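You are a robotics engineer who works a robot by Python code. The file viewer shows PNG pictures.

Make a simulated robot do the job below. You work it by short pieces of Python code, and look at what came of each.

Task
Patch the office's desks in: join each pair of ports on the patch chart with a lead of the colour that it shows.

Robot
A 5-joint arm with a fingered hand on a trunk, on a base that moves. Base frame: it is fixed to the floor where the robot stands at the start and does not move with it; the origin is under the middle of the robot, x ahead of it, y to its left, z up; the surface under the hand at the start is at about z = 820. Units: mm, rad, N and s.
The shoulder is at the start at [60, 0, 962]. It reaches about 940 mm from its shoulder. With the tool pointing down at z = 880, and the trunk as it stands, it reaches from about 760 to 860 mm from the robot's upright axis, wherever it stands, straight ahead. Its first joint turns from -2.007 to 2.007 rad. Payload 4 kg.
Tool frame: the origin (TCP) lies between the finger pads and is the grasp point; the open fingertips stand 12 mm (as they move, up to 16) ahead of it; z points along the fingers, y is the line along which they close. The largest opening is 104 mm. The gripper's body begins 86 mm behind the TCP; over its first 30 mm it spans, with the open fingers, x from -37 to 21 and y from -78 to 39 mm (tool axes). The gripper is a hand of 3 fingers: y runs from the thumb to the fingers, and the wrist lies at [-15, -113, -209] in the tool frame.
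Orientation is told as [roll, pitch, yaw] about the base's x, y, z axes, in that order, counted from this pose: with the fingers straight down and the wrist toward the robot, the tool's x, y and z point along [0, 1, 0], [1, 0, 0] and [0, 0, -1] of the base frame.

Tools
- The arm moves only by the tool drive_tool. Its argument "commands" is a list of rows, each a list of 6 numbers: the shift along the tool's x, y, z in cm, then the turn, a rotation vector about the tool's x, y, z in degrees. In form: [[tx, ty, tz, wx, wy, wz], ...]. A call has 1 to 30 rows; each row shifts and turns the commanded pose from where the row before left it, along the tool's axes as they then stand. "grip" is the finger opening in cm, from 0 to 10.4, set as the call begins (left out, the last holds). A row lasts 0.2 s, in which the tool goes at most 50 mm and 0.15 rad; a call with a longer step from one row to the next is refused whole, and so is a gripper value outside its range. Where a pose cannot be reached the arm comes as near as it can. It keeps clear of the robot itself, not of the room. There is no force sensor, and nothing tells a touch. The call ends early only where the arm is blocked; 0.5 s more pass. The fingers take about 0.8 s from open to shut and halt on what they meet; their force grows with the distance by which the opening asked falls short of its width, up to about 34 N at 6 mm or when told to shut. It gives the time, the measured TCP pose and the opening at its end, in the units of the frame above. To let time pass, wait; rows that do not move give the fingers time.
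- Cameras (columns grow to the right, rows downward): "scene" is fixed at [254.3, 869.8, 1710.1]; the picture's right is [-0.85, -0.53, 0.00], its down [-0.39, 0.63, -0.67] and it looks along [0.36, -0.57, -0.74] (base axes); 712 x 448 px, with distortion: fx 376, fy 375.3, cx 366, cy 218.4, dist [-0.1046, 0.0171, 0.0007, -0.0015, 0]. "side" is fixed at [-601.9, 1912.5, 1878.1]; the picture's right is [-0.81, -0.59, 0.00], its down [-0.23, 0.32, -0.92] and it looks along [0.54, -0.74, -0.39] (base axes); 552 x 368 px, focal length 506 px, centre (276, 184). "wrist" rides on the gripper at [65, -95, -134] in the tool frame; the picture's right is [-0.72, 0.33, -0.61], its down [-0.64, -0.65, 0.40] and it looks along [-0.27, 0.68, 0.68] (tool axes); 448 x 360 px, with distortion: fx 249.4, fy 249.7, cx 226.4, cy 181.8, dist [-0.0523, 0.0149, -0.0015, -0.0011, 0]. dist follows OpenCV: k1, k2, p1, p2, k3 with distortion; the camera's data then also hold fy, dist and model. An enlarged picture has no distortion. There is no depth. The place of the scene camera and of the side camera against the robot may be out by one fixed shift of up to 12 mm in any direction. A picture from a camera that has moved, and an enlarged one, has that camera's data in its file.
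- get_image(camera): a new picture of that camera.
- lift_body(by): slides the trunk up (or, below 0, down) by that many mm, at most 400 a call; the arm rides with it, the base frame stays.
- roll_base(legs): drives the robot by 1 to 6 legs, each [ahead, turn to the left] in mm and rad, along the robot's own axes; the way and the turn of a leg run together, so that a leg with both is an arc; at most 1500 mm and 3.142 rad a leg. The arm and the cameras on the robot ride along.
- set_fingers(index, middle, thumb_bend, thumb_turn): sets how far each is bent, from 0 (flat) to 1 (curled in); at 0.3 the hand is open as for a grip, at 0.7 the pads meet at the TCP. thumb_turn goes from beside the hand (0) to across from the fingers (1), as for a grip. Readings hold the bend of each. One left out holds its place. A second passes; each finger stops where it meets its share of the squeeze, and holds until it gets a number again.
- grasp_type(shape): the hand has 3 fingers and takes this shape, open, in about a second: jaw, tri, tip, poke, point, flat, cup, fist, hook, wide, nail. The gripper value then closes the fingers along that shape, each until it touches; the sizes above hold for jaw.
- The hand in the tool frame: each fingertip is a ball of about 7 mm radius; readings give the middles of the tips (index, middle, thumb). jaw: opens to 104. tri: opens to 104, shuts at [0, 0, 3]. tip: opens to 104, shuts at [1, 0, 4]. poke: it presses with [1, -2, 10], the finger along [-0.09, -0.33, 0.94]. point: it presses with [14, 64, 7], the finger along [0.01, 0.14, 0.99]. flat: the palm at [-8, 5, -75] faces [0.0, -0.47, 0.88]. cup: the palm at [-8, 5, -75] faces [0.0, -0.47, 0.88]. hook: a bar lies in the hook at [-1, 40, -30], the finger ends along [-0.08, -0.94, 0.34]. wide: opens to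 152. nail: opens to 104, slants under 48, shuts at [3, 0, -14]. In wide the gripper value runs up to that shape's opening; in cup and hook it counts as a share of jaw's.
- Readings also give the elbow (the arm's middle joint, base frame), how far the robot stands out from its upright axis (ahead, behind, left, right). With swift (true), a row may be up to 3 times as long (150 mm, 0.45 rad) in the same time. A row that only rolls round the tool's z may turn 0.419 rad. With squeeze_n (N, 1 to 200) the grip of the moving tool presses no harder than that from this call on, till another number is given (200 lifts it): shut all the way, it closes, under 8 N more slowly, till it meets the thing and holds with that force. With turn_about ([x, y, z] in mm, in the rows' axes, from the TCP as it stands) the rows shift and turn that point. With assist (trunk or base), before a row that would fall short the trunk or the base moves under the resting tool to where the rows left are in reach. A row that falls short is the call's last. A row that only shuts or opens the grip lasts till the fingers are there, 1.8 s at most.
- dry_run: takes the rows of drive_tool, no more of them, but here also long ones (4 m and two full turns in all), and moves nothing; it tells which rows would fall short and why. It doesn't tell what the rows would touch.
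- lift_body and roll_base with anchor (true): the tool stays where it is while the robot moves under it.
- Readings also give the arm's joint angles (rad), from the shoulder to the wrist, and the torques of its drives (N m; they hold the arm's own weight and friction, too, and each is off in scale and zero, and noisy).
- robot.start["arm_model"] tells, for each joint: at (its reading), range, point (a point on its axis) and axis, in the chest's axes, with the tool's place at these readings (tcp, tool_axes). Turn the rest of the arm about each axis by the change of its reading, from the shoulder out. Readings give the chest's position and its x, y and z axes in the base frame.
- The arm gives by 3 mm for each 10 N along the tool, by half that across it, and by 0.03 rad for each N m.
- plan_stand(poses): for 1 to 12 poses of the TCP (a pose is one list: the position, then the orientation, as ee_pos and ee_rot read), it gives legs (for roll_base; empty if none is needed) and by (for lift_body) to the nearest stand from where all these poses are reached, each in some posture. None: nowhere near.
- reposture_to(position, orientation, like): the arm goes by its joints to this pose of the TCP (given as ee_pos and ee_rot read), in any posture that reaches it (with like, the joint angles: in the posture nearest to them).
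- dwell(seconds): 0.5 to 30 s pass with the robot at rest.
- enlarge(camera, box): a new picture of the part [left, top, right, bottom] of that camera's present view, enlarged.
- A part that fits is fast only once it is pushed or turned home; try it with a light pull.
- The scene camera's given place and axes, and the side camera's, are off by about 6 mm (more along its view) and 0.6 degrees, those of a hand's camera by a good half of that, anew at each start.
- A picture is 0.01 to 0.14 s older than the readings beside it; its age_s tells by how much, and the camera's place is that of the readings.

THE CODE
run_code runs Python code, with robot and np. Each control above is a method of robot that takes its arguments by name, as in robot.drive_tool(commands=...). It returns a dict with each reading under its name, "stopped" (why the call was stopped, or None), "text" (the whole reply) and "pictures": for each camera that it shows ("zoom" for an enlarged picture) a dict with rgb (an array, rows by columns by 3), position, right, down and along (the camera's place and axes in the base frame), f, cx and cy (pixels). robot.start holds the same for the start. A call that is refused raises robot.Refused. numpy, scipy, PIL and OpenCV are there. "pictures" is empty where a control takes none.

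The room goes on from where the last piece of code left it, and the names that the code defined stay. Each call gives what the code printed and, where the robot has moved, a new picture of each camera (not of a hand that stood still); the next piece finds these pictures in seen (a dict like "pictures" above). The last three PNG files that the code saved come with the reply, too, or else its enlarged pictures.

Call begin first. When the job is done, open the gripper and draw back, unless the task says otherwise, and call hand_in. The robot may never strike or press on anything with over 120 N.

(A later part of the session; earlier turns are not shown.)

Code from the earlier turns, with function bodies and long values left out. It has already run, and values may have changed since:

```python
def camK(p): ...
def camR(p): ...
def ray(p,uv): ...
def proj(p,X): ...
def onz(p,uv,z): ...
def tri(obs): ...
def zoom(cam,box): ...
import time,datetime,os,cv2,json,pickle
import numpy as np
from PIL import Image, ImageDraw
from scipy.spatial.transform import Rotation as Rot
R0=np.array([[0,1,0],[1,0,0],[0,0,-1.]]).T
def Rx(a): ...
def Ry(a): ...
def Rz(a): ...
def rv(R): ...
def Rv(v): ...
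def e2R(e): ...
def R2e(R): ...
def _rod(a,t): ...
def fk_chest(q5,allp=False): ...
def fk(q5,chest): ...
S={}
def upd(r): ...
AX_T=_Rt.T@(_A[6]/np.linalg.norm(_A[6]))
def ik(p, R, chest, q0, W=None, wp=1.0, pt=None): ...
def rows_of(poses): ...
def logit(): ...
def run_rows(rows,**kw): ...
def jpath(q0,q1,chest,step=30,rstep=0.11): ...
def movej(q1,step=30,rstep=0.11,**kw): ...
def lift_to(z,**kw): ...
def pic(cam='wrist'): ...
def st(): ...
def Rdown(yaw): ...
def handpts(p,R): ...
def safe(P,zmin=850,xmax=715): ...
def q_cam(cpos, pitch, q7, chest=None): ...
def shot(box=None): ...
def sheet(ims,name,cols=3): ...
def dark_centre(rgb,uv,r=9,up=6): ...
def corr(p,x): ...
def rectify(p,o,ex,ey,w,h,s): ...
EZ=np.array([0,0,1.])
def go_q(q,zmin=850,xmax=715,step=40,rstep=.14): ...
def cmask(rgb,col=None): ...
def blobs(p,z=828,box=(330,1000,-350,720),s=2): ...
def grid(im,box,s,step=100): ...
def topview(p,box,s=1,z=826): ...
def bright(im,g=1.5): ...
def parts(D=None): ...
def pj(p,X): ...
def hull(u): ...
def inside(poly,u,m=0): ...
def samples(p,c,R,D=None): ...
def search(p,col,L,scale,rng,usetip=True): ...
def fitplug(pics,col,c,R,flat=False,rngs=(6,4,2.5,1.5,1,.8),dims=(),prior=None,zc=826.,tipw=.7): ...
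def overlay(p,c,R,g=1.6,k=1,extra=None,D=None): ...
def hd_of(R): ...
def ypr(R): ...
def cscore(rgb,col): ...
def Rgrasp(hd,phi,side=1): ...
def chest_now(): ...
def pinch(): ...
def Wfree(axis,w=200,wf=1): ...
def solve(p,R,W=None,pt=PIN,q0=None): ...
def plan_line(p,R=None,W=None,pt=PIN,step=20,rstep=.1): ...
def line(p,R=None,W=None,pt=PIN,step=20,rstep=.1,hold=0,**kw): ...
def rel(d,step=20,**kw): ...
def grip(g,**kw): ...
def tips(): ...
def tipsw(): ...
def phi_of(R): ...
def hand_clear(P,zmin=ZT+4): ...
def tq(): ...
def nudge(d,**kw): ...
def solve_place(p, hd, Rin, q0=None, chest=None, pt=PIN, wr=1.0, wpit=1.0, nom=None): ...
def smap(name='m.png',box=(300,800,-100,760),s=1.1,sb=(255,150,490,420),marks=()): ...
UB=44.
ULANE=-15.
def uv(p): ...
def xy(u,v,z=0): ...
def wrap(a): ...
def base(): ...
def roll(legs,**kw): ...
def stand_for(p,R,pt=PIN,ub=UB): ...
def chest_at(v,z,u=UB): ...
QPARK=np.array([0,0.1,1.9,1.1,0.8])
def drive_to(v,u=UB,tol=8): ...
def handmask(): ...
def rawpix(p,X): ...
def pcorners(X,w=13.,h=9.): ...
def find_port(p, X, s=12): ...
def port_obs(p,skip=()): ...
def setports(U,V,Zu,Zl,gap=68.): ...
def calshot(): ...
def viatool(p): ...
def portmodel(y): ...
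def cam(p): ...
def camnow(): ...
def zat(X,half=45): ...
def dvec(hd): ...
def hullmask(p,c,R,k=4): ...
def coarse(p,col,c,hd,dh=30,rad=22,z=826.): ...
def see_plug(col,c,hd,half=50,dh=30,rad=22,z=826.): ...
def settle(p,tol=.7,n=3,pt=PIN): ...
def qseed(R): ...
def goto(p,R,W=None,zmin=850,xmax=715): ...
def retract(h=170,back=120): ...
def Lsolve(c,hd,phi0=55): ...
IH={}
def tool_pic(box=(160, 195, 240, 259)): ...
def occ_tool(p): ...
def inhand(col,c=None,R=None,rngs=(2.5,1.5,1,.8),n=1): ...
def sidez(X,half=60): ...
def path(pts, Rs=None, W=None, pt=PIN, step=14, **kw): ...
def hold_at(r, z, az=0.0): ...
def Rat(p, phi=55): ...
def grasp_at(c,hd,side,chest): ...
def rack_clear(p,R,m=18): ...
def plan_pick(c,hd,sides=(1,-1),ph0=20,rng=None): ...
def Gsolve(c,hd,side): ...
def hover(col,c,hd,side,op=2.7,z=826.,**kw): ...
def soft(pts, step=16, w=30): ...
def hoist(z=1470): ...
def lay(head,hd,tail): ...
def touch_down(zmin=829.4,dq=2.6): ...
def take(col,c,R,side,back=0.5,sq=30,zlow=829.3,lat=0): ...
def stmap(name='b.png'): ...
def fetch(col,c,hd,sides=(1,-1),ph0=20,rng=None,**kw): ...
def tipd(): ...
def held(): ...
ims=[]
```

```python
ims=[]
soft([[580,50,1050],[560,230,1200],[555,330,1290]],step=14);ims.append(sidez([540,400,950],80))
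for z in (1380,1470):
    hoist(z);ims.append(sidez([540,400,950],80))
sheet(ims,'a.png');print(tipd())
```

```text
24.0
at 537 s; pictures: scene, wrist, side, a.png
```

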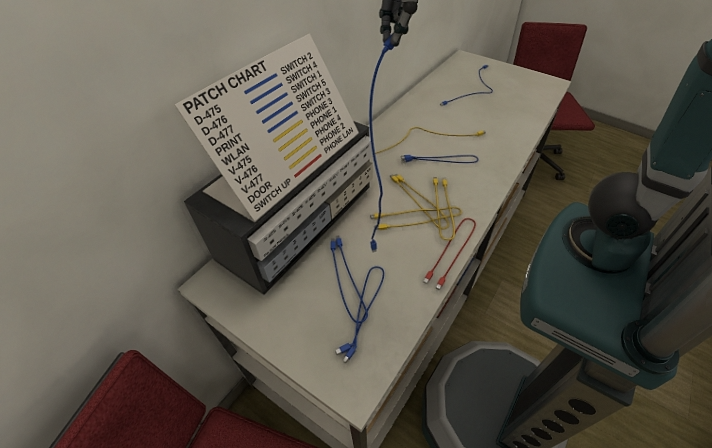

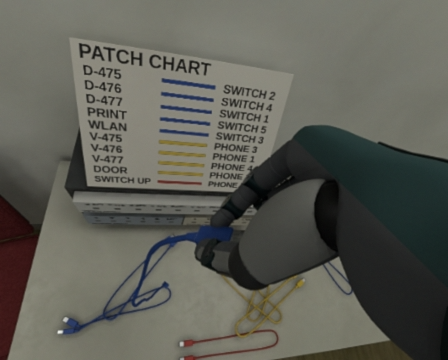

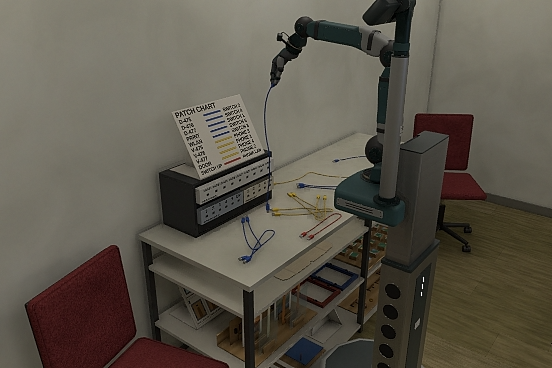

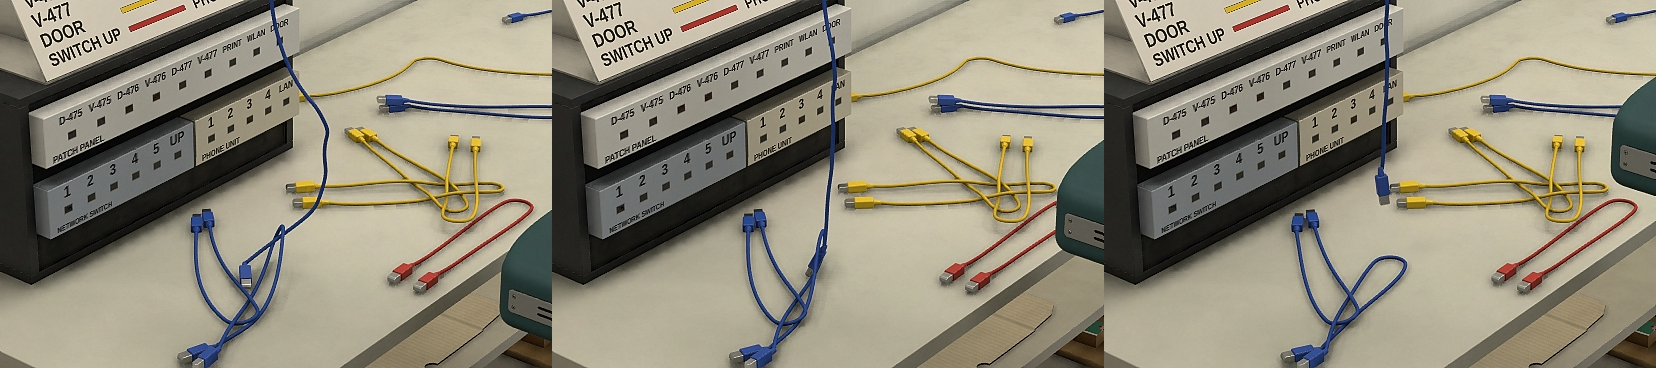

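```python
lay(np.array([660,-560.]),78,np.array([620,-1080.]))
go_q(QPARK,zmin=900);stmap();smap('a.png',box=(400,760,300,680),s=1.8,sb=(305,225,405,370))
```

```text
lay stand -587 [ 77.9 -19.1  -5.1]
at 610 s; pictures: scene, wrist, side, b.png, a.png
```

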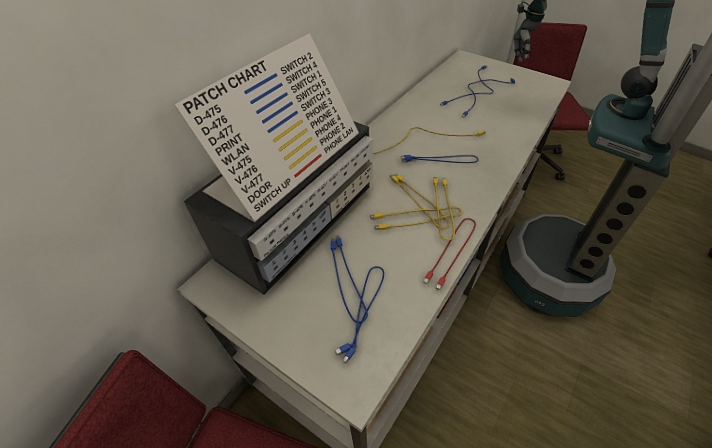

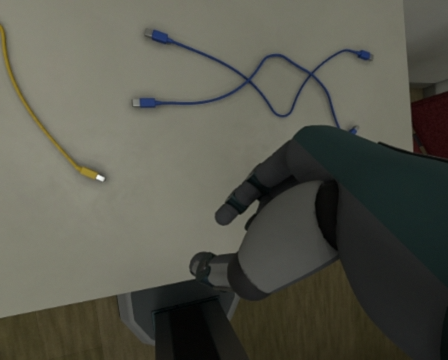

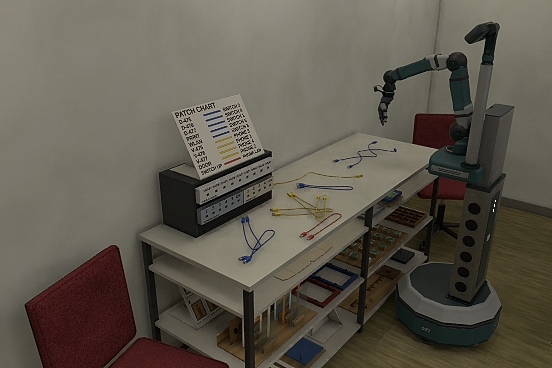

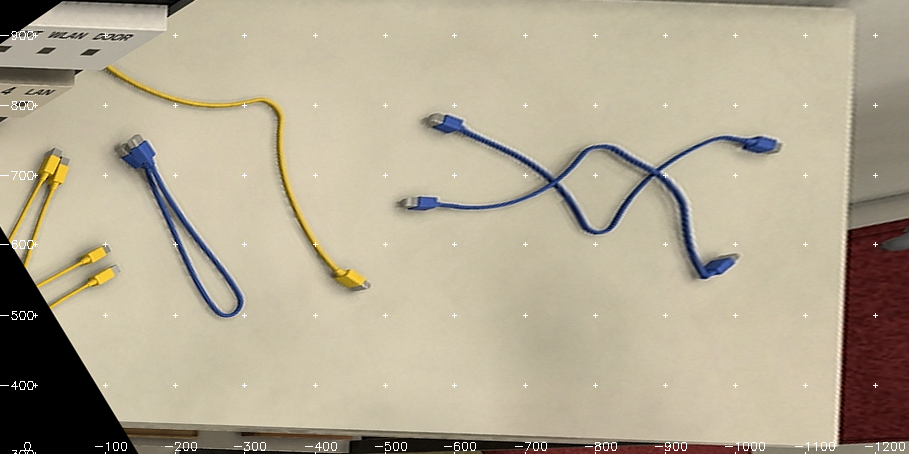

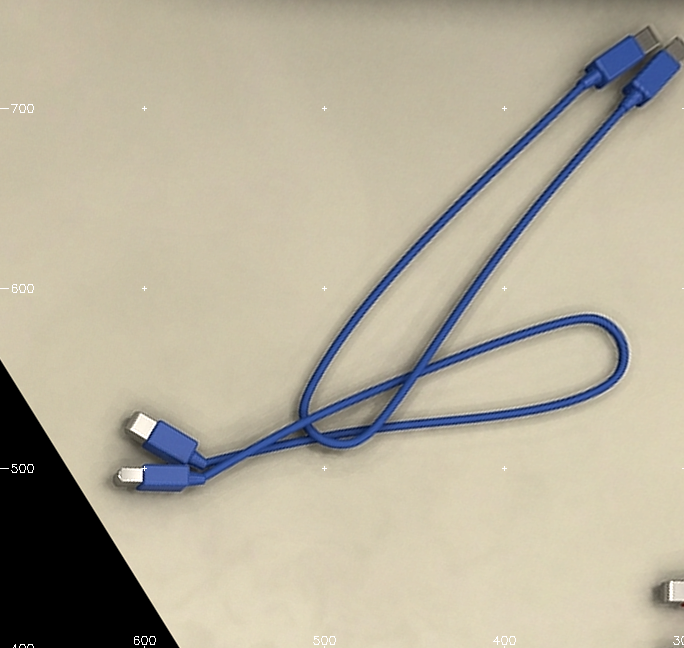

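```python
lib=r'''
def take(col,c,R,side,back=0.5,sq=30,zlow=829.3,lat=0,slide=0,op=None):
    hd=hd_of(R);g=c-dvec(hd)*back+dvec(hd+90)*lat;B,ph,ye=Gsolve(g,hd,side);z0=zlow+3
    if op: grip(op)
    g0=g+dvec(hd)*slide;W=Wfree(B[:,1],100,20)
    line(np.r_[g0[:2],z0+18],B,W);line(np.r_[g0[:2],z0],B,W,step=8)
    if slide:
        settle(np.r_[g0[:2],z0-1.5],tol=1.,n=2);line(np.r_[g[:2],z0-1.5],B,step=4)
    else: settle(np.r_[g[:2],z0],tol=1.,n=2)
    lg=touch_down(zmin=zlow)
    if lg[-1][1]>2: nudge([0,0,.9])
    z=cam(shot([150,185,270,281]))
    IH.update(c=S['R'].T@(c-S['p']),R=S['R'].T@R,col=col,side=side)
    grip(0,squeeze_n=sq);print('touch',[float(v) for v in lg[-1]],'phi',ph,'tips',tipd())
    return overlay(z,c,R)
def approach(col,c,hd,sides=(1,-1),ph0=20,rng=None,**kw):
    c=np.array([c[0],c[1],826.]);pl=plan_pick(c,hd,sides,ph0,rng);print(pl)
    if abs(pl[1]-base()[1])>20:
        go_q(QPARK,zmin=900);lift_to(1100);drive_to(pl[1],tol=20)
    c,R,inf,im,ph=hover(col,c,hd,pl[2],**kw);sheet([im],'a.png')
    T.update(col=col,c=c,R=R,inf=inf,im=im,side=pl[2],ph=ph)
def grab(chk=True,**kw):
    assert not chk or (T['inf']['score']>.55 and T['inf']['rms']<.3)
    im2=take(T['col'],T['c'],T['R'],T['side'],**kw);rel([0,0,15],step=6)
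    sheet([T['im'],im2,bright(shot([150,185,270,281])['rgb'])],'a.png');print('tips',tipd());assert held()
T={}
'''
open('lib10.py','a').write(lib);exec(lib)
approach('b',(514,586),61,sides=(1,),dh=15,rad=8)
```

```text
(np.float64(57.27012773489345), 760, 1, 2.0, 300)
plug [513.24 583.91 826.29] [59.8  0.1  0. ] {'n': 126, 'of': 148, 'rms': 0.131, 'score': 0.81} phi 2.5 yawerr -0.0
at 641 s; pictures: scene, wrist, side, a.png
```

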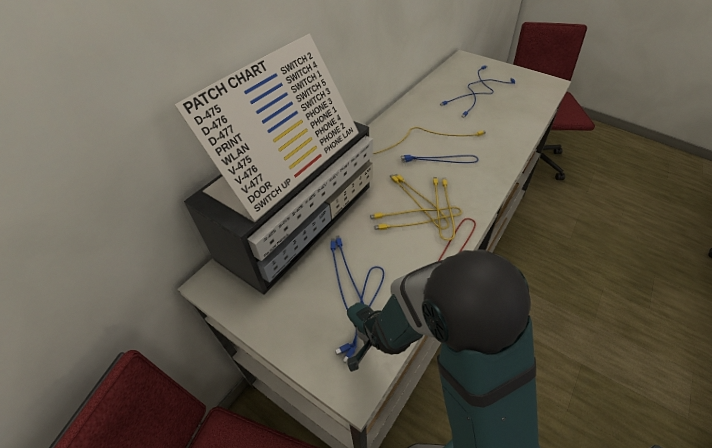

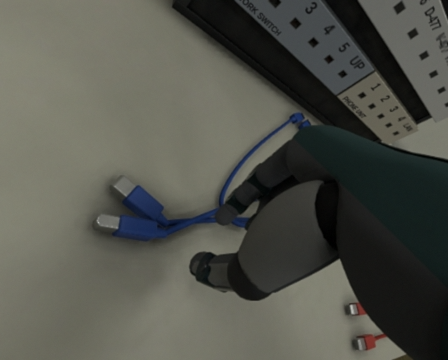

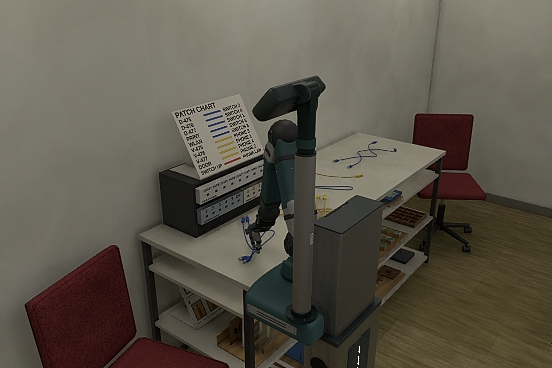

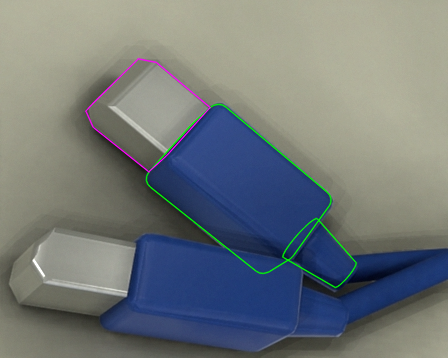

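```python
grab(op=2.3,lat=-2.5,slide=36,back=-2)
```

```text
touch [829.2, 0.6] phi 2.7 tips 22.7
tips 22.7
at 651 s; pictures: scene, wrist, side, a.png
```

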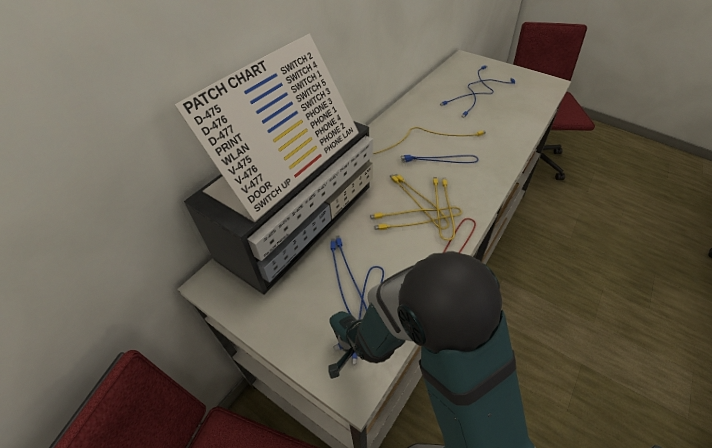

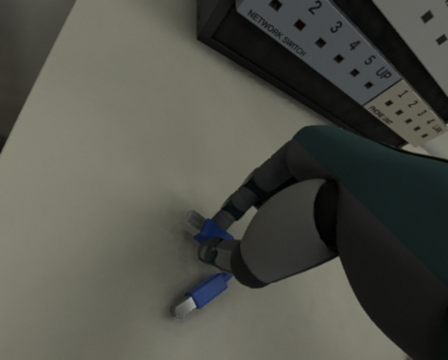

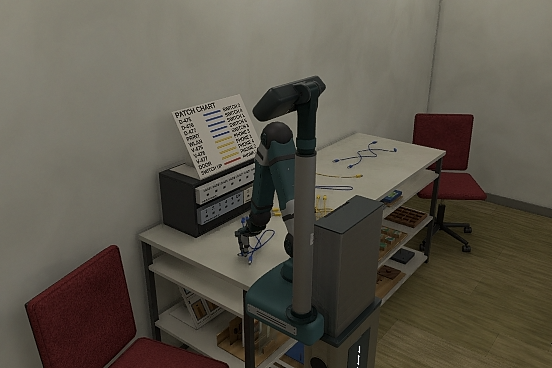

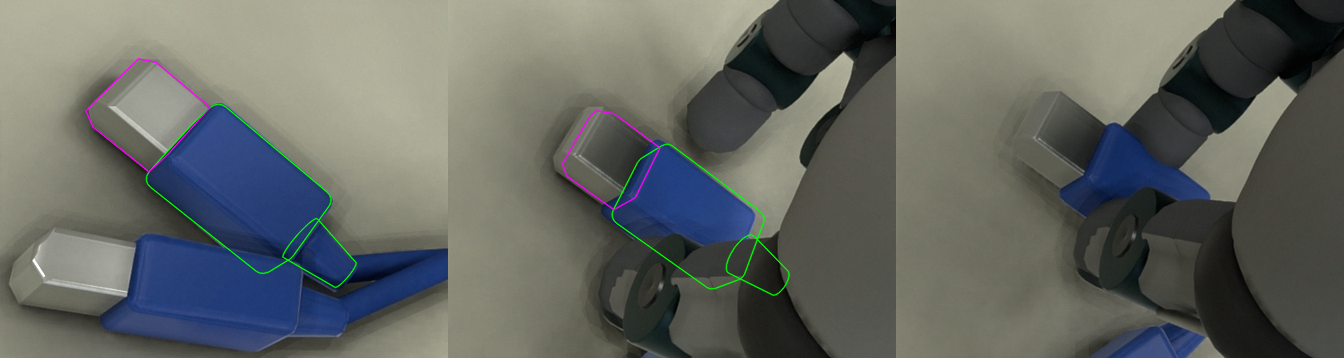

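```python
ims=[]
soft([[530,540,950],[545,470,1100]],step=12);ims.append(sidez([560,450,930],80))
soft([[550,400,1250]],step=12);ims.append(sidez([560,450,930],80))
hoist(1470);ims.append(sidez([560,450,930],80))
sheet(ims,'a.png');print(tipd())
```

```text
22.9
at 665 s; pictures: scene, wrist, side, a.png
```

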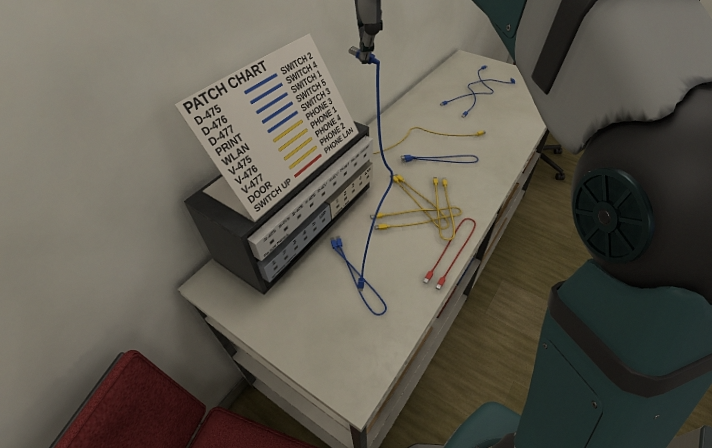

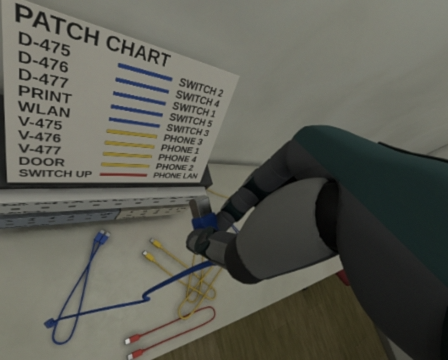

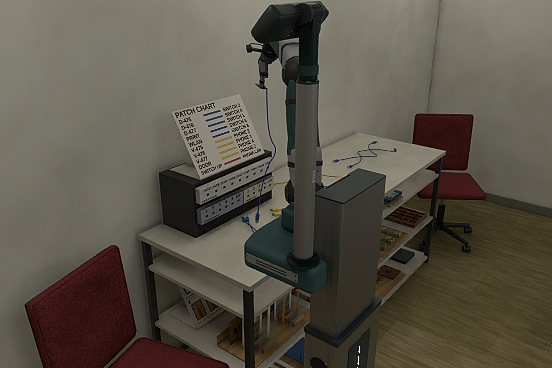

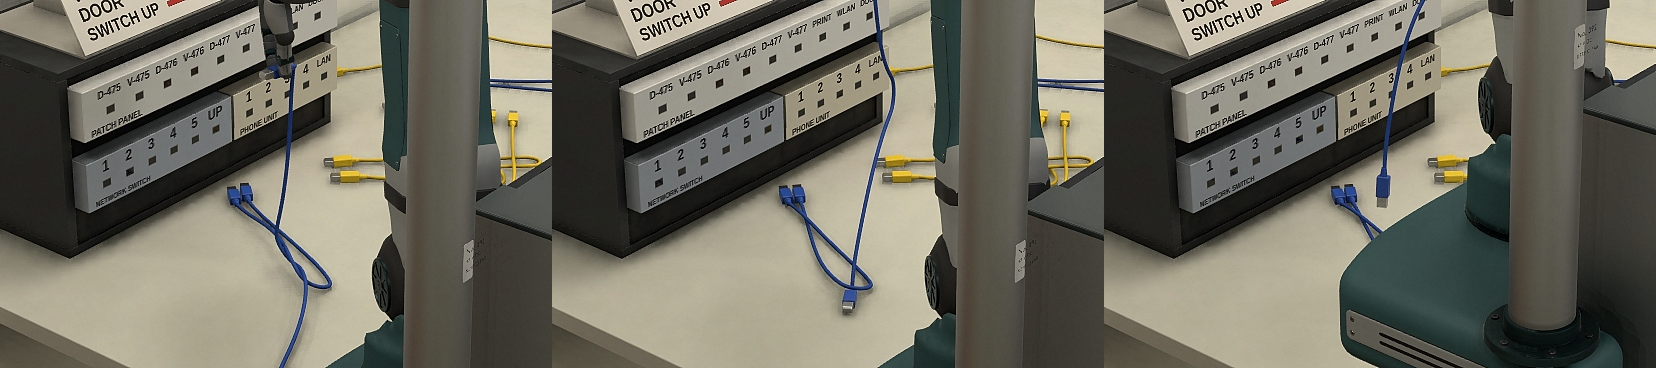

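```python
lay(np.array([570,-580.]),80,np.array([540,-1080.]))
go_q(QPARK,zmin=900);stmap();smap('a.png',box=(440,780,230,480),s=1.8,sb=(315,225,400,325))
```

```text
lay stand -556 [80.  -1.2  0.1]
Traceback (most recent call last):
  File "code53", line 1, in <module>
    lay(np.array([570,-580.]),80,np.array([540,-1080.]))
    ~~~^^^^^^^^^^^^^^^^^^^^^^^^^^^^^^^^^^^^^^^^^^^^^^^^^
AssertionError
at 704 s; pictures: scene, wrist, side
```

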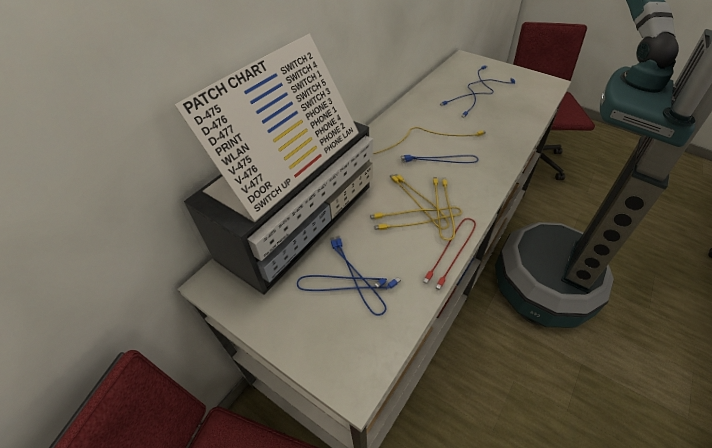

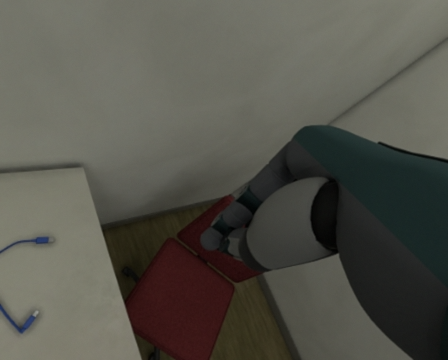

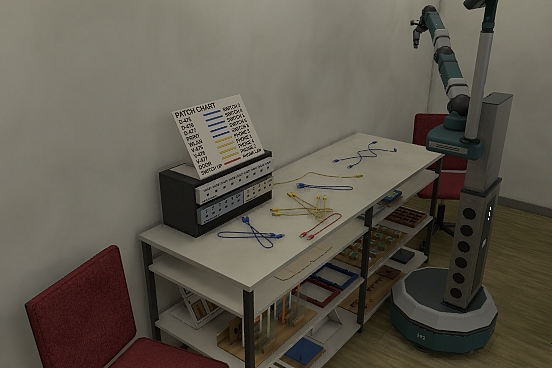

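```python
grip(3.5);print(tips())
go_q(np.array([0,0.1,1.9,np.pi-2.0,0.8]),zmin=900);st()
t0=time.time()
r=upd(robot.roll_base(legs=[[-60,0],[0,1.3]],anchor=True));print(r['stopped'],r['text'][:400],time.time()-t0);st();print(base())
```

```text
[[ -0.3  23.9   2.6]
 [ -9.1  -3.2 -46.3]
 [ -0.2 -25.    3.2]]
p [ 476.2 -520.6 1251.6] e [0.005, 0.644, -0.831] q [0.009, 0.099, 1.913, 1.126, 0.787] chest [20.9, -533.9, 1269.9, -0.04] open 34.4 t 711.2
None time_s: 723.5
ee_pos: [476.6, -527.4, 1252.1]
ee_rot: [-0.002, 0.649, -0.853]
opening: 34.4
shape: tip
bend: [0.56, 0.93, 0.57, 1.0]
fingertips: [[-0.3, 23.9, 2.6], [-9.1, -3.2, -46.3], [-0.2, -25.0, 3.2]]
joint angles: [1.419, 0.412, 0.0, 1.489, 0.0, 1.244, 0.677]
joint torques: [-0.24, -15.55, -0.6, -9.24, 0.21, 0.13, -0.16]
elbow: [148.5, -503.0, 1568.5]
trunk travel left (down, up): [-783.0, 2 7.713271141052246
p [ 476.6 -527.4 1252.1] e [-0.002, 0.649, -0.853] q [1.419, 0.412, 1.489, 1.244, 0.677] chest [-39.3, -531.3, 1270.6, 1.245] open 34.4 t 723.5
[ -17.31 -532.47    1.29]
at 724 s; pictures: scene, wrist, side
```

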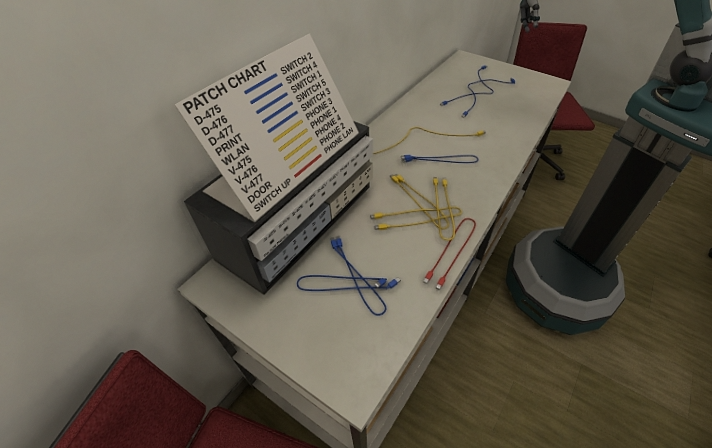

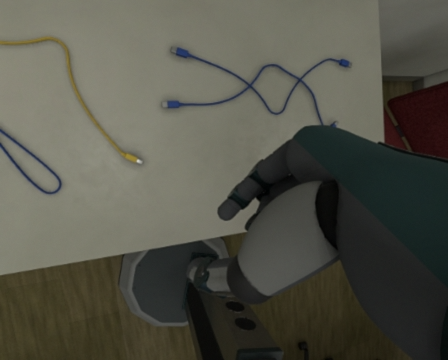

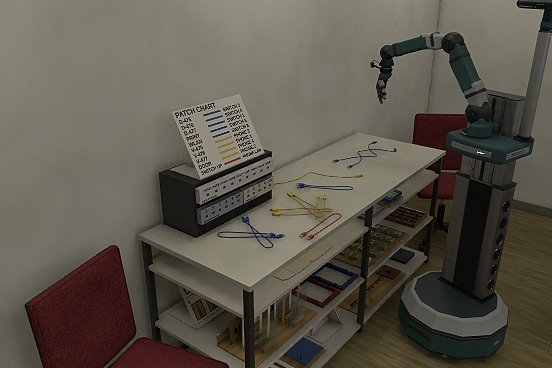

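```python
lib=r'''
def swing(dq,rstep=.1):
    q=S['q'].copy();q[0]+=dq;movej(q,step=45,rstep=rstep)
def turn_under(h,n=None):
    # turn the base to heading h (table frame), the arm swinging back in steps
    d=wrap(h-base()[2]);n=n or max(1,int(np.ceil(abs(d)/.55)))
    for k in range(n):
        s=wrap(h-base()[2])/(n-k);swing(s/2 if k==0 else s);roll([[0,s]])
    swing(d/n/2)
def carry_to(v,u=UB,tol=10,chk=True):
    b=base()
    if abs(v-b[1])>tol:
        if abs(v-b[1])>130:
            roll([[ULANE-b[0],0]]);turn_under(np.pi/2)
            while abs(v-base()[1])>6:
                assert held() or not chk,'lost'
                b=base();dv=v-b[1];h=np.pi/2-np.clip((ULANE-b[0])/dv,-.05,.05)*(abs(dv)>100)
                roll([[0,wrap(h-b[2])],[np.clip(dv,-800,800),0]])
            turn_under(0)
        else:
            h=-np.sign(v-b[1])*min(.66,max(.15,abs(v-b[1])/120));turn_under(h);b=base()
            roll([[(v-b[1])/np.sin(b[2]),0]]);turn_under(0)
    b=base()
    if u-b[0]>30:
        h=float(np.clip(np.arctan2(v-b[1],u-b[0]),-.1,.1));roll([[0,h-b[2]],[u-b[0]-4,0]]);roll([[0,-base()[2]]])
    elif abs(u-b[0])>3: roll([[u-b[0],0]])
    return base()
'''
open('lib10.py','a').write(lib);exec(lib)
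src=open('lib10.py').read();a=src.index('def lay(');b=src.index('\n\n',a) if '\n\n' in src[a:] else len(src)
laysrc=src[a:b].replace("hold_at(560,1470);drive_to(best[1],tol=30)","hold_at(570,1470);assert held();carry_to(best[1],tol=30)")
open('lib10.py','a').write('\n'+laysrc+'\n');exec(laysrc)
roll([[0,np.pi/2-base()[2]]]);roll([[300,0]]);roll([[0,-base()[2]]]);go_q(QPARK,zmin=900)
z=smap('a.png',box=(420,780,230,560),s=2,sb=(290,228,410,322))
```

```text
at 736 s; pictures: scene, wrist, side, a.png
```

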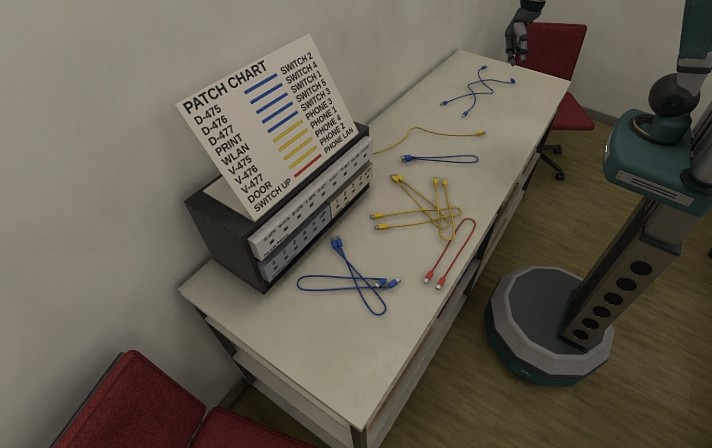

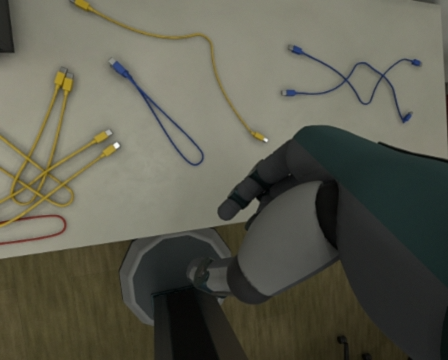

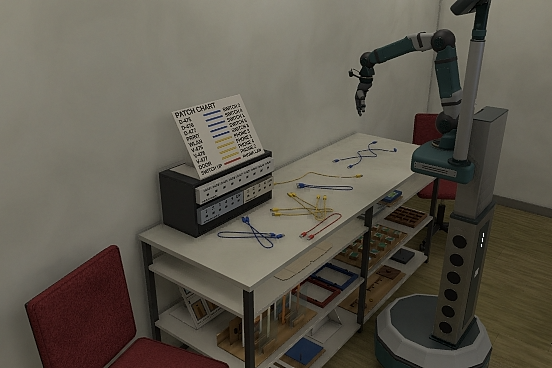

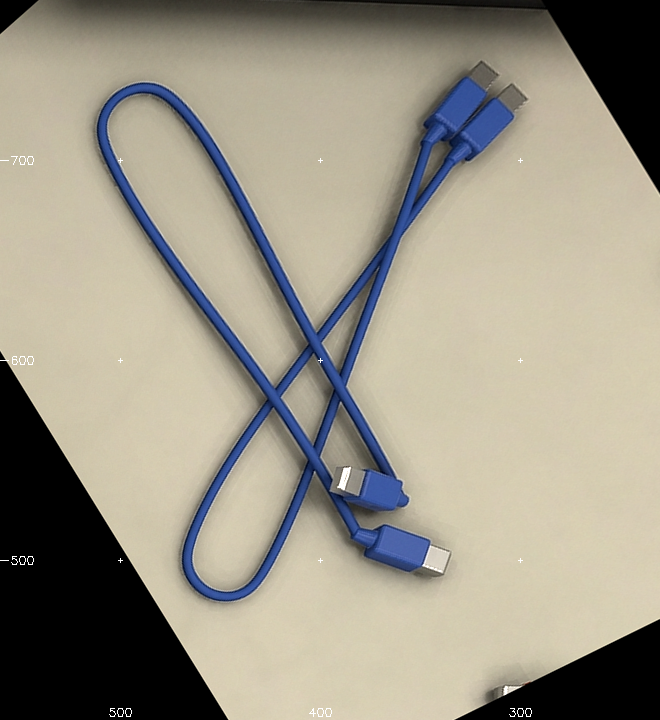

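```python
lib=r'''
def inhand(col=None,c=None,R=None,rngs=(2.5,1.5,1,.8),n=1,box=(160,195,240,259)):
    col=col or IH['col'];ps=[tool_pic(box) for _ in range(n)];Tp=tips();mid=(Tp[0]+Tp[2])/2
    for p in ps: p['occ']=occ_tool(p)
    c=IH['c'] if c is None else c;R=IH['R'] if R is None else R
    pr=lambda c1,R1:np.array([((c1-mid)@R1[:,1])*.35,R1[1,0]*2,R1[1,2]*3])
    c,R,inf=fitplug(ps,col,c,R,rngs=rngs,prior=pr)
    IH.update(c=c,R=R,col=col);e=Rot.from_matrix(Rgrasp(0,30,IH.get('side',1))@R).as_euler('ZYX',degrees=True)
    inf.update(yaw=round(float(e[0]),1),phi=round(float(30+e[1]),1),roll=round(float(e[2]),1),pinch=np.round(R.T@(mid-c),1).tolist(),tips=tipd())
    return inf,overlay(ps[0],c,R)
def grab(chk=True,**kw):
    assert not chk or (T['inf']['score']>.55 and T['inf']['rms']<.3)
    im2=take(T['col'],T['c'],T['R'],T['side'],**kw);rel([0,0,15],step=6)
    inf,im3=inhand(rngs=(4,2.5,1.5,1,.8));print(inf);T['ih']=inf
    sheet([T['im'],im2,im3],'a.png');assert held()
'''
open('lib10.py','a').write(lib);exec(lib)
approach('b',(506,360),-108,sides=(-1,),dh=15,rad=10)
grab(op=2.5,lat=-1.5,slide=30,back=0,sq=25)
```

```text
(np.float64(58.46143967311102), 540, -1, 6.0, 305)
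plug [505.4  361.09 826.55] [-109.9    0.    -0.1] {'n': 157, 'of': 163, 'rms': 0.109, 'score': 0.93} phi 4.5 yawerr -0.0
touch [829.7, 3.7] phi 4.5 tips 27.3
{'n': 42, 'of': 151, 'rms': 0.056, 'yaw': 2.0, 'phi': 3.6, 'roll': -3.0, 'pinch': [0.9, 0.2, 1.6], 'tips': 22.9}
at 770 s; pictures: scene, wrist, side, a.png
```

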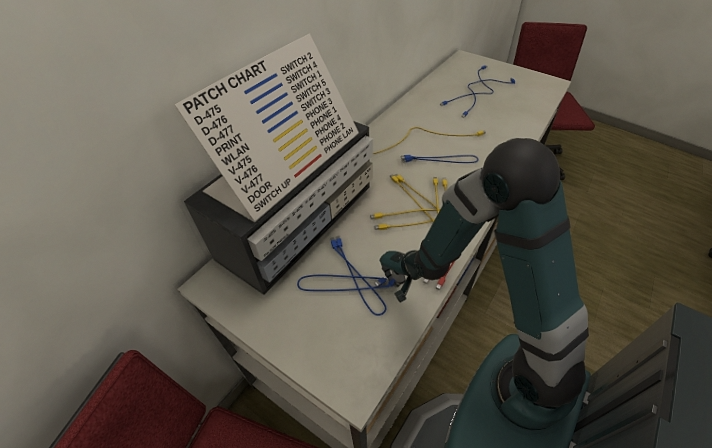

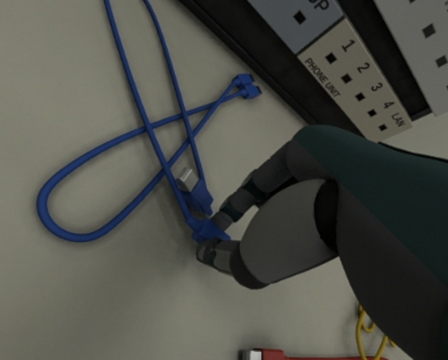

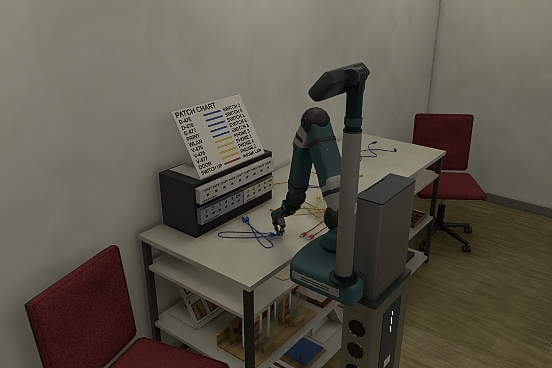

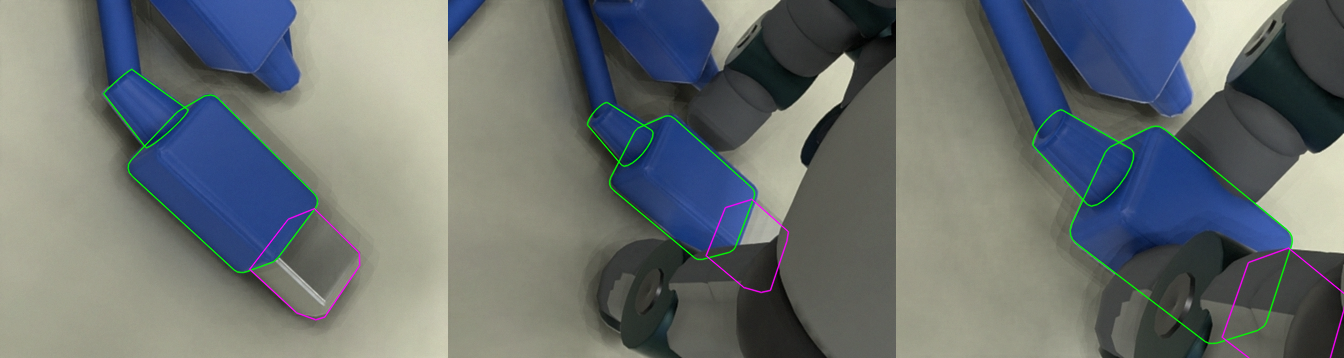

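```python
def recheck():
    inf,im=inhand(rngs=(5,3,2,1.5,1));print(inf);T['im4']=im
    Image.fromarray(im).save('c.png')
    return held() and abs(inf['roll'])<14 and abs(inf['yaw'])<14 and np.abs(inf['pinch']).max()<4.5
soft([[530,380,950],[560,400,1100],[560,400,1250]],step=18);hoist(1470)
assert recheck()
lay(np.array([570,-580.]),80,np.array([540,-1060.]))
go_q(QPARK,zmin=900);stmap()
```

```text
{'n': 38, 'of': 154, 'rms': 0.039, 'yaw': -2.2, 'phi': 2.6, 'roll': -0.0, 'pinch': [0.4, 0.0, 1.7], 'tips': 23.5}
lay stand -556 [80.1  8.4 -2.5]
at 865 s; pictures: scene, wrist, side, c.png, b.png
```

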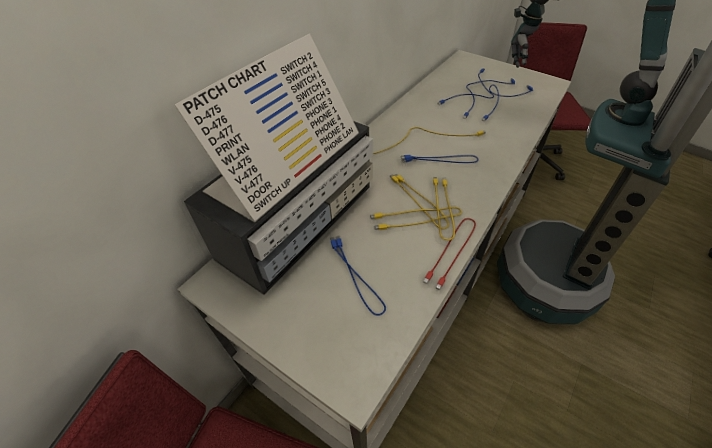

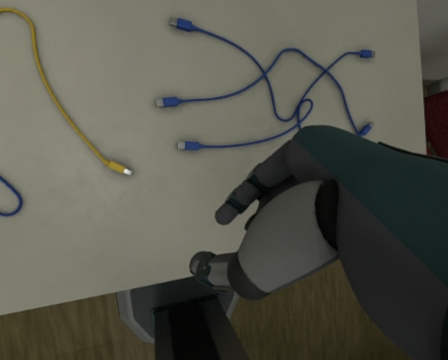

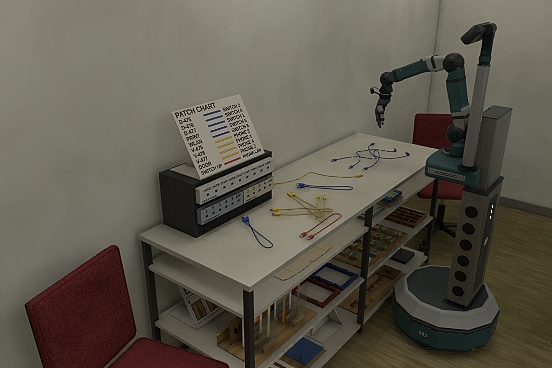

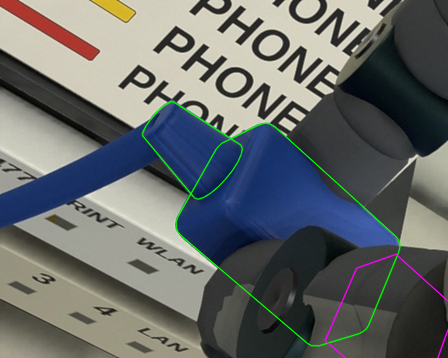

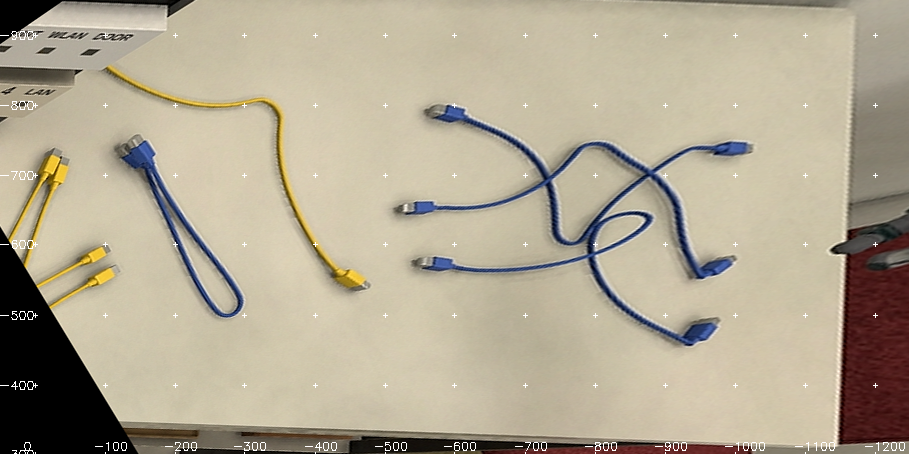

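```python
lib=r'''
def press_down(z0,zmin,dq=1.6):
    t0=tq()[1];log=[]
    for k in range(14):
        nudge([0,0,-.9]);z=tipsw()[[0,2],2].min();d=tq()[1]-t0;log.append((round(float(z),1),round(float(d),1)))
        if z>z0: t0+=d*.6
        elif d>dq or z<zmin: break
    return log
def Rpoke(p,tilt):
    sh=S['chest'][:3]+60*dvec(np.degrees(S['chest'][3]));az=np.arctan2(p[1]-sh[1],p[0]-sh[0]);return Rz(az)@Ry(-np.radians(tilt))@R0
def drag(c,to,tilt=35,col=None,hd=None):
    grip(1.2);Tp=tips()[2].copy();c=np.array([c[0],c[1],826.]);Rp=Rpoke(c,tilt);W=np.eye(3)*100
    q,ep,er=solve(c+[-40,0,130],Rp,W,pt=Tp,q0=qseed(Rp));go_q(q,xmax=735)
    line(np.r_[c[:2],865],Rp,W,pt=Tp);line(np.r_[c[:2],844],Rp,W,pt=Tp,step=8);settle(np.r_[c[:2],844],pt=Tp,tol=1.2,n=2)
    print(press_down(841.5,836.5));z1=shot([150,200,270,296])
    p=S['p']+S['R']@Tp;line(np.r_[to[:2],p[2]],Rpoke(to,tilt),W,pt=Tp,step=5);z2=shot([150,200,270,296])
    rel([0,0,30],step=10);return bright(z1['rgb']),bright(z2['rgb'])
'''
open('lib10.py','a').write(lib);exec(lib)
lift_to(1100);drive_to(330,tol=30)
i1,i2=drag((711,316),np.array([680,262.]))
retract(150,100)
sheet([i1,i2],'b.png');z=smap('a.png',box=(560,780,200,420),s=2,sb=(315,215,385,290))
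```

```text
[(840.5, 0.5), (841.2, 0.8), (840.1, 1.9)]
at 901 s; pictures: scene, wrist, side, b.png, a.png
```

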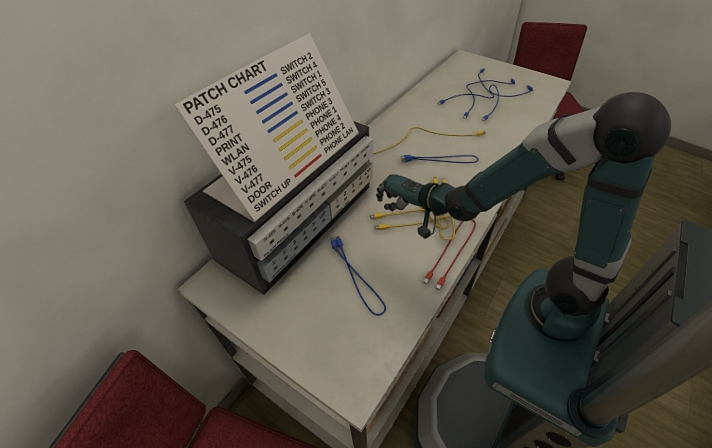

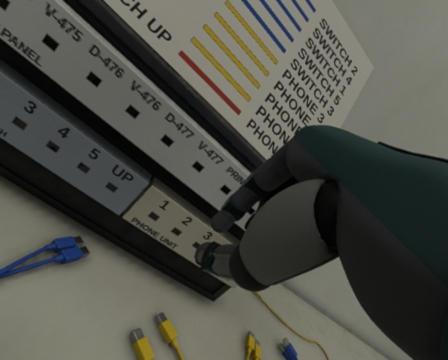

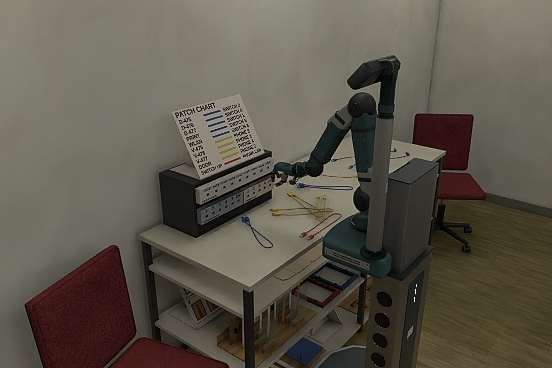

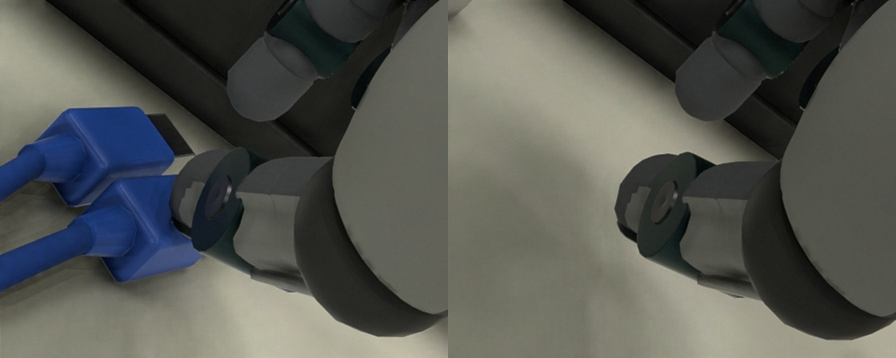

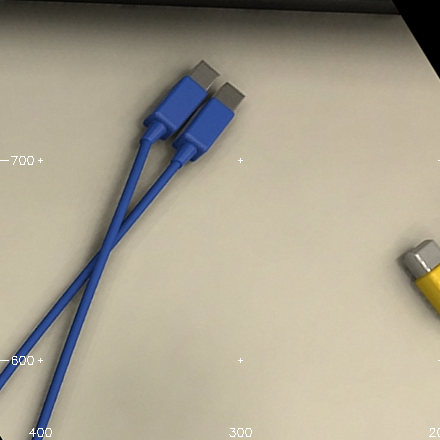

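```python
lib=r'''
def drag(c,to,tilt=35,extra=2.2):
    grip(1.2);Tp=tips()[2].copy();c=np.array([c[0],c[1],826.]);Rp=Rpoke(c,tilt);W=np.eye(3)*100
    if np.linalg.norm(pinch()-c)>140: q,ep,er=solve(c+[-40,0,130],Rp,W,pt=Tp,q0=qseed(Rp));go_q(q,xmax=735)
    line(np.r_[c[:2],865],Rp,W,pt=Tp);line(np.r_[c[:2],844],Rp,W,pt=Tp,step=8);settle(np.r_[c[:2],844],pt=Tp,tol=1.2,n=2);t0=tq()[1]
    print(press_down(841.5,836.5));nudge([0,0,-extra]);z1=shot([150,200,270,296]);d=np.r_[to[:2]-c[:2],0];L=np.linalg.norm(d)
    for k in range(4):
        p=S['p']+S['R']@Tp;f=tq()[1]-t0;print(np.round(p,1),round(f,1),end='; ')
        line(p+d/4+EZ*float(np.clip((f-4.5)*.4,-1,1)),S['R'],W,pt=Tp,step=4)
    z2=shot([150,200,270,296])
    rel([0,0,30],step=10);return bright(z1['rgb']),bright(z2['rgb'])
def upback(h=130,back=70):
    a=pinch()-S['chest'][:3];a[2]=0;soft([pinch()+EZ*20,pinch()-a/np.linalg.norm(a)*back+EZ*h],step=30)
'''
open('lib10.py','a').write(lib);exec(lib)
i1,i2=drag((713,317),np.array([683,266.]))
upback()
sheet([i1,i2],'b.png');z=smap('a.png',box=(560,780,200,420),s=2,sb=(315,215,385,290))
```

```text
[(842.3, -0.5), (842.3, -0.8), (841.4, 0.5), (841.6, 0.6), (841.5, 0.4), (841.8, 1.2), (841.1, 1.9)]
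[714.4 318.7 839.1] 3.3; [707.9 305.1 835.3] 0.6; [698.3 291.6 834.5] 0.2; [691.7 278.7 833.9] 0.2;
at 919 s; pictures: scene, wrist, side, b.png, a.png
```

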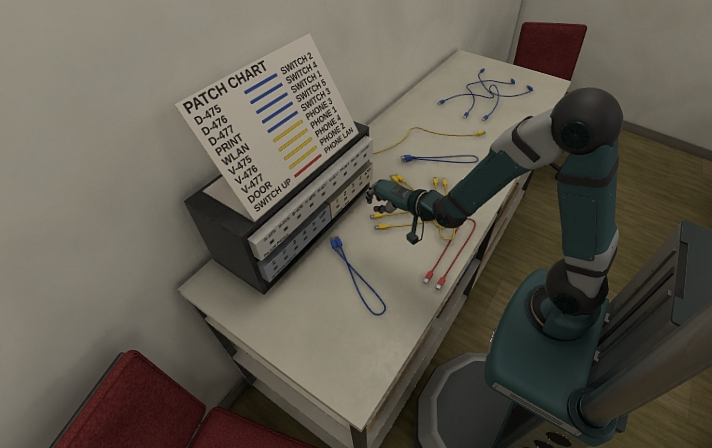

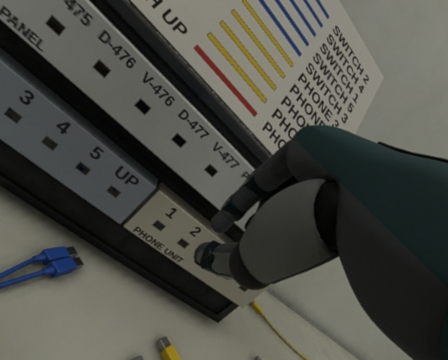

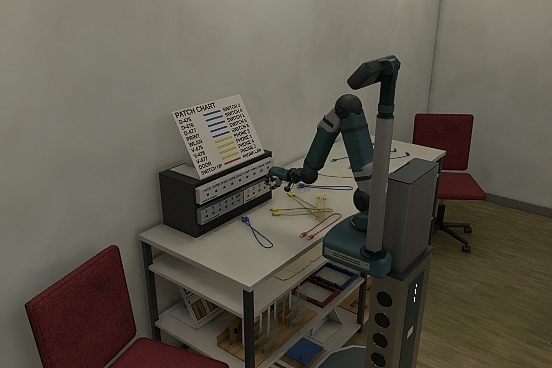

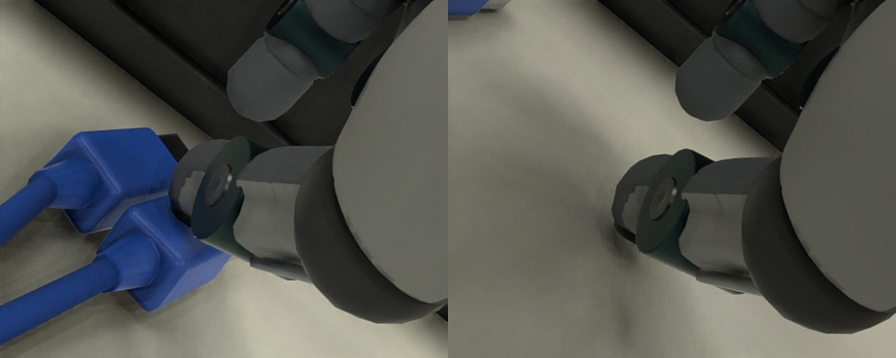

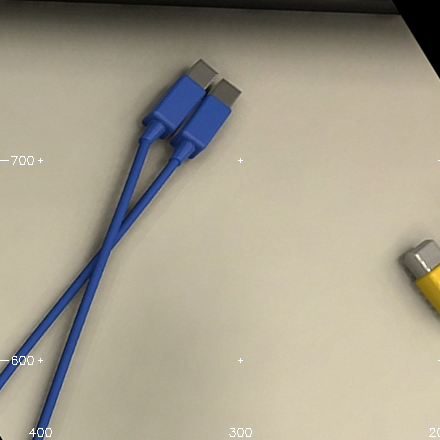

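```python
lib=r'''
def cord_hover(col,c,hd,side,rng=None,ph0=20):
    c=np.array([c[0],c[1],827.]);pl=plan_pick(c,hd,(side,),ph0,rng);print(pl)
    if abs(pl[1]-base()[1])>20: go_q(QPARK,zmin=900);lift_to(1100);drive_to(pl[1],tol=20)
    B,ph,ye=Gsolve(c,hd,side);W=Wfree(B[:,1],100,20);h=c-side*dvec(hd)*45+EZ*32;grip(1.8)
    if np.linalg.norm(pinch()-h)>90:
        a=B@AX_T;a[2]=0;goto(h-a*60+EZ*120,B,W,xmax=730)
    line(h,B,W,step=22);p=zat(c,80);d=dvec(hd);n=dvec(hd+90)
    im=rectify(p,c,d,-n,110,70,6);m=cscore(im,col)>.17;col_=np.nonzero(m[:,327:333].mean(1)>.5)[0]
    off=(210-(col_.min()+col_.max())/2)/6 if len(col_) else None
    im=bright(im);cv2.drawMarker(im,(330,210),(0,255,0),cv2.MARKER_CROSS,14,1);Image.fromarray(im).save('a.png')
    print('cord offset',off,'width',len(col_)/6,'phi',ph);T.update(c=c+n*(off or 0),hd=hd,side=side,col=col)
def cord_take(c,z=830.3,sq=8):
    B,ph,ye=Gsolve(c,T['hd'],T['side']);line(np.r_[c[:2],z+18],B);line(np.r_[c[:2],z+1],B,step=6);print(settle(np.r_[c[:2],z],tol=.7))
    i1=shot([150,185,270,281]);grip(0,squeeze_n=sq);upd(robot.dwell(seconds=1));print(tipd());rel([0,0,30],step=6);i2=shot([130,165,290,293]);print(tipd())
    sheet([bright(i1['rgb']),bright(i2['rgb'])],'a.png')
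'''
open('lib10.py','a').write(lib);exec(lib)
cord_hover('b',(657,364),-22,-1,rng=(20,45),ph0=-35)
```

```text
(np.float64(22.605732161618732), 60, -1, 35.0, 474)
cord offset 0.0 width 13.166666666666666 phi 34.6
at 943 s; pictures: scene, wrist, side, a.png
```

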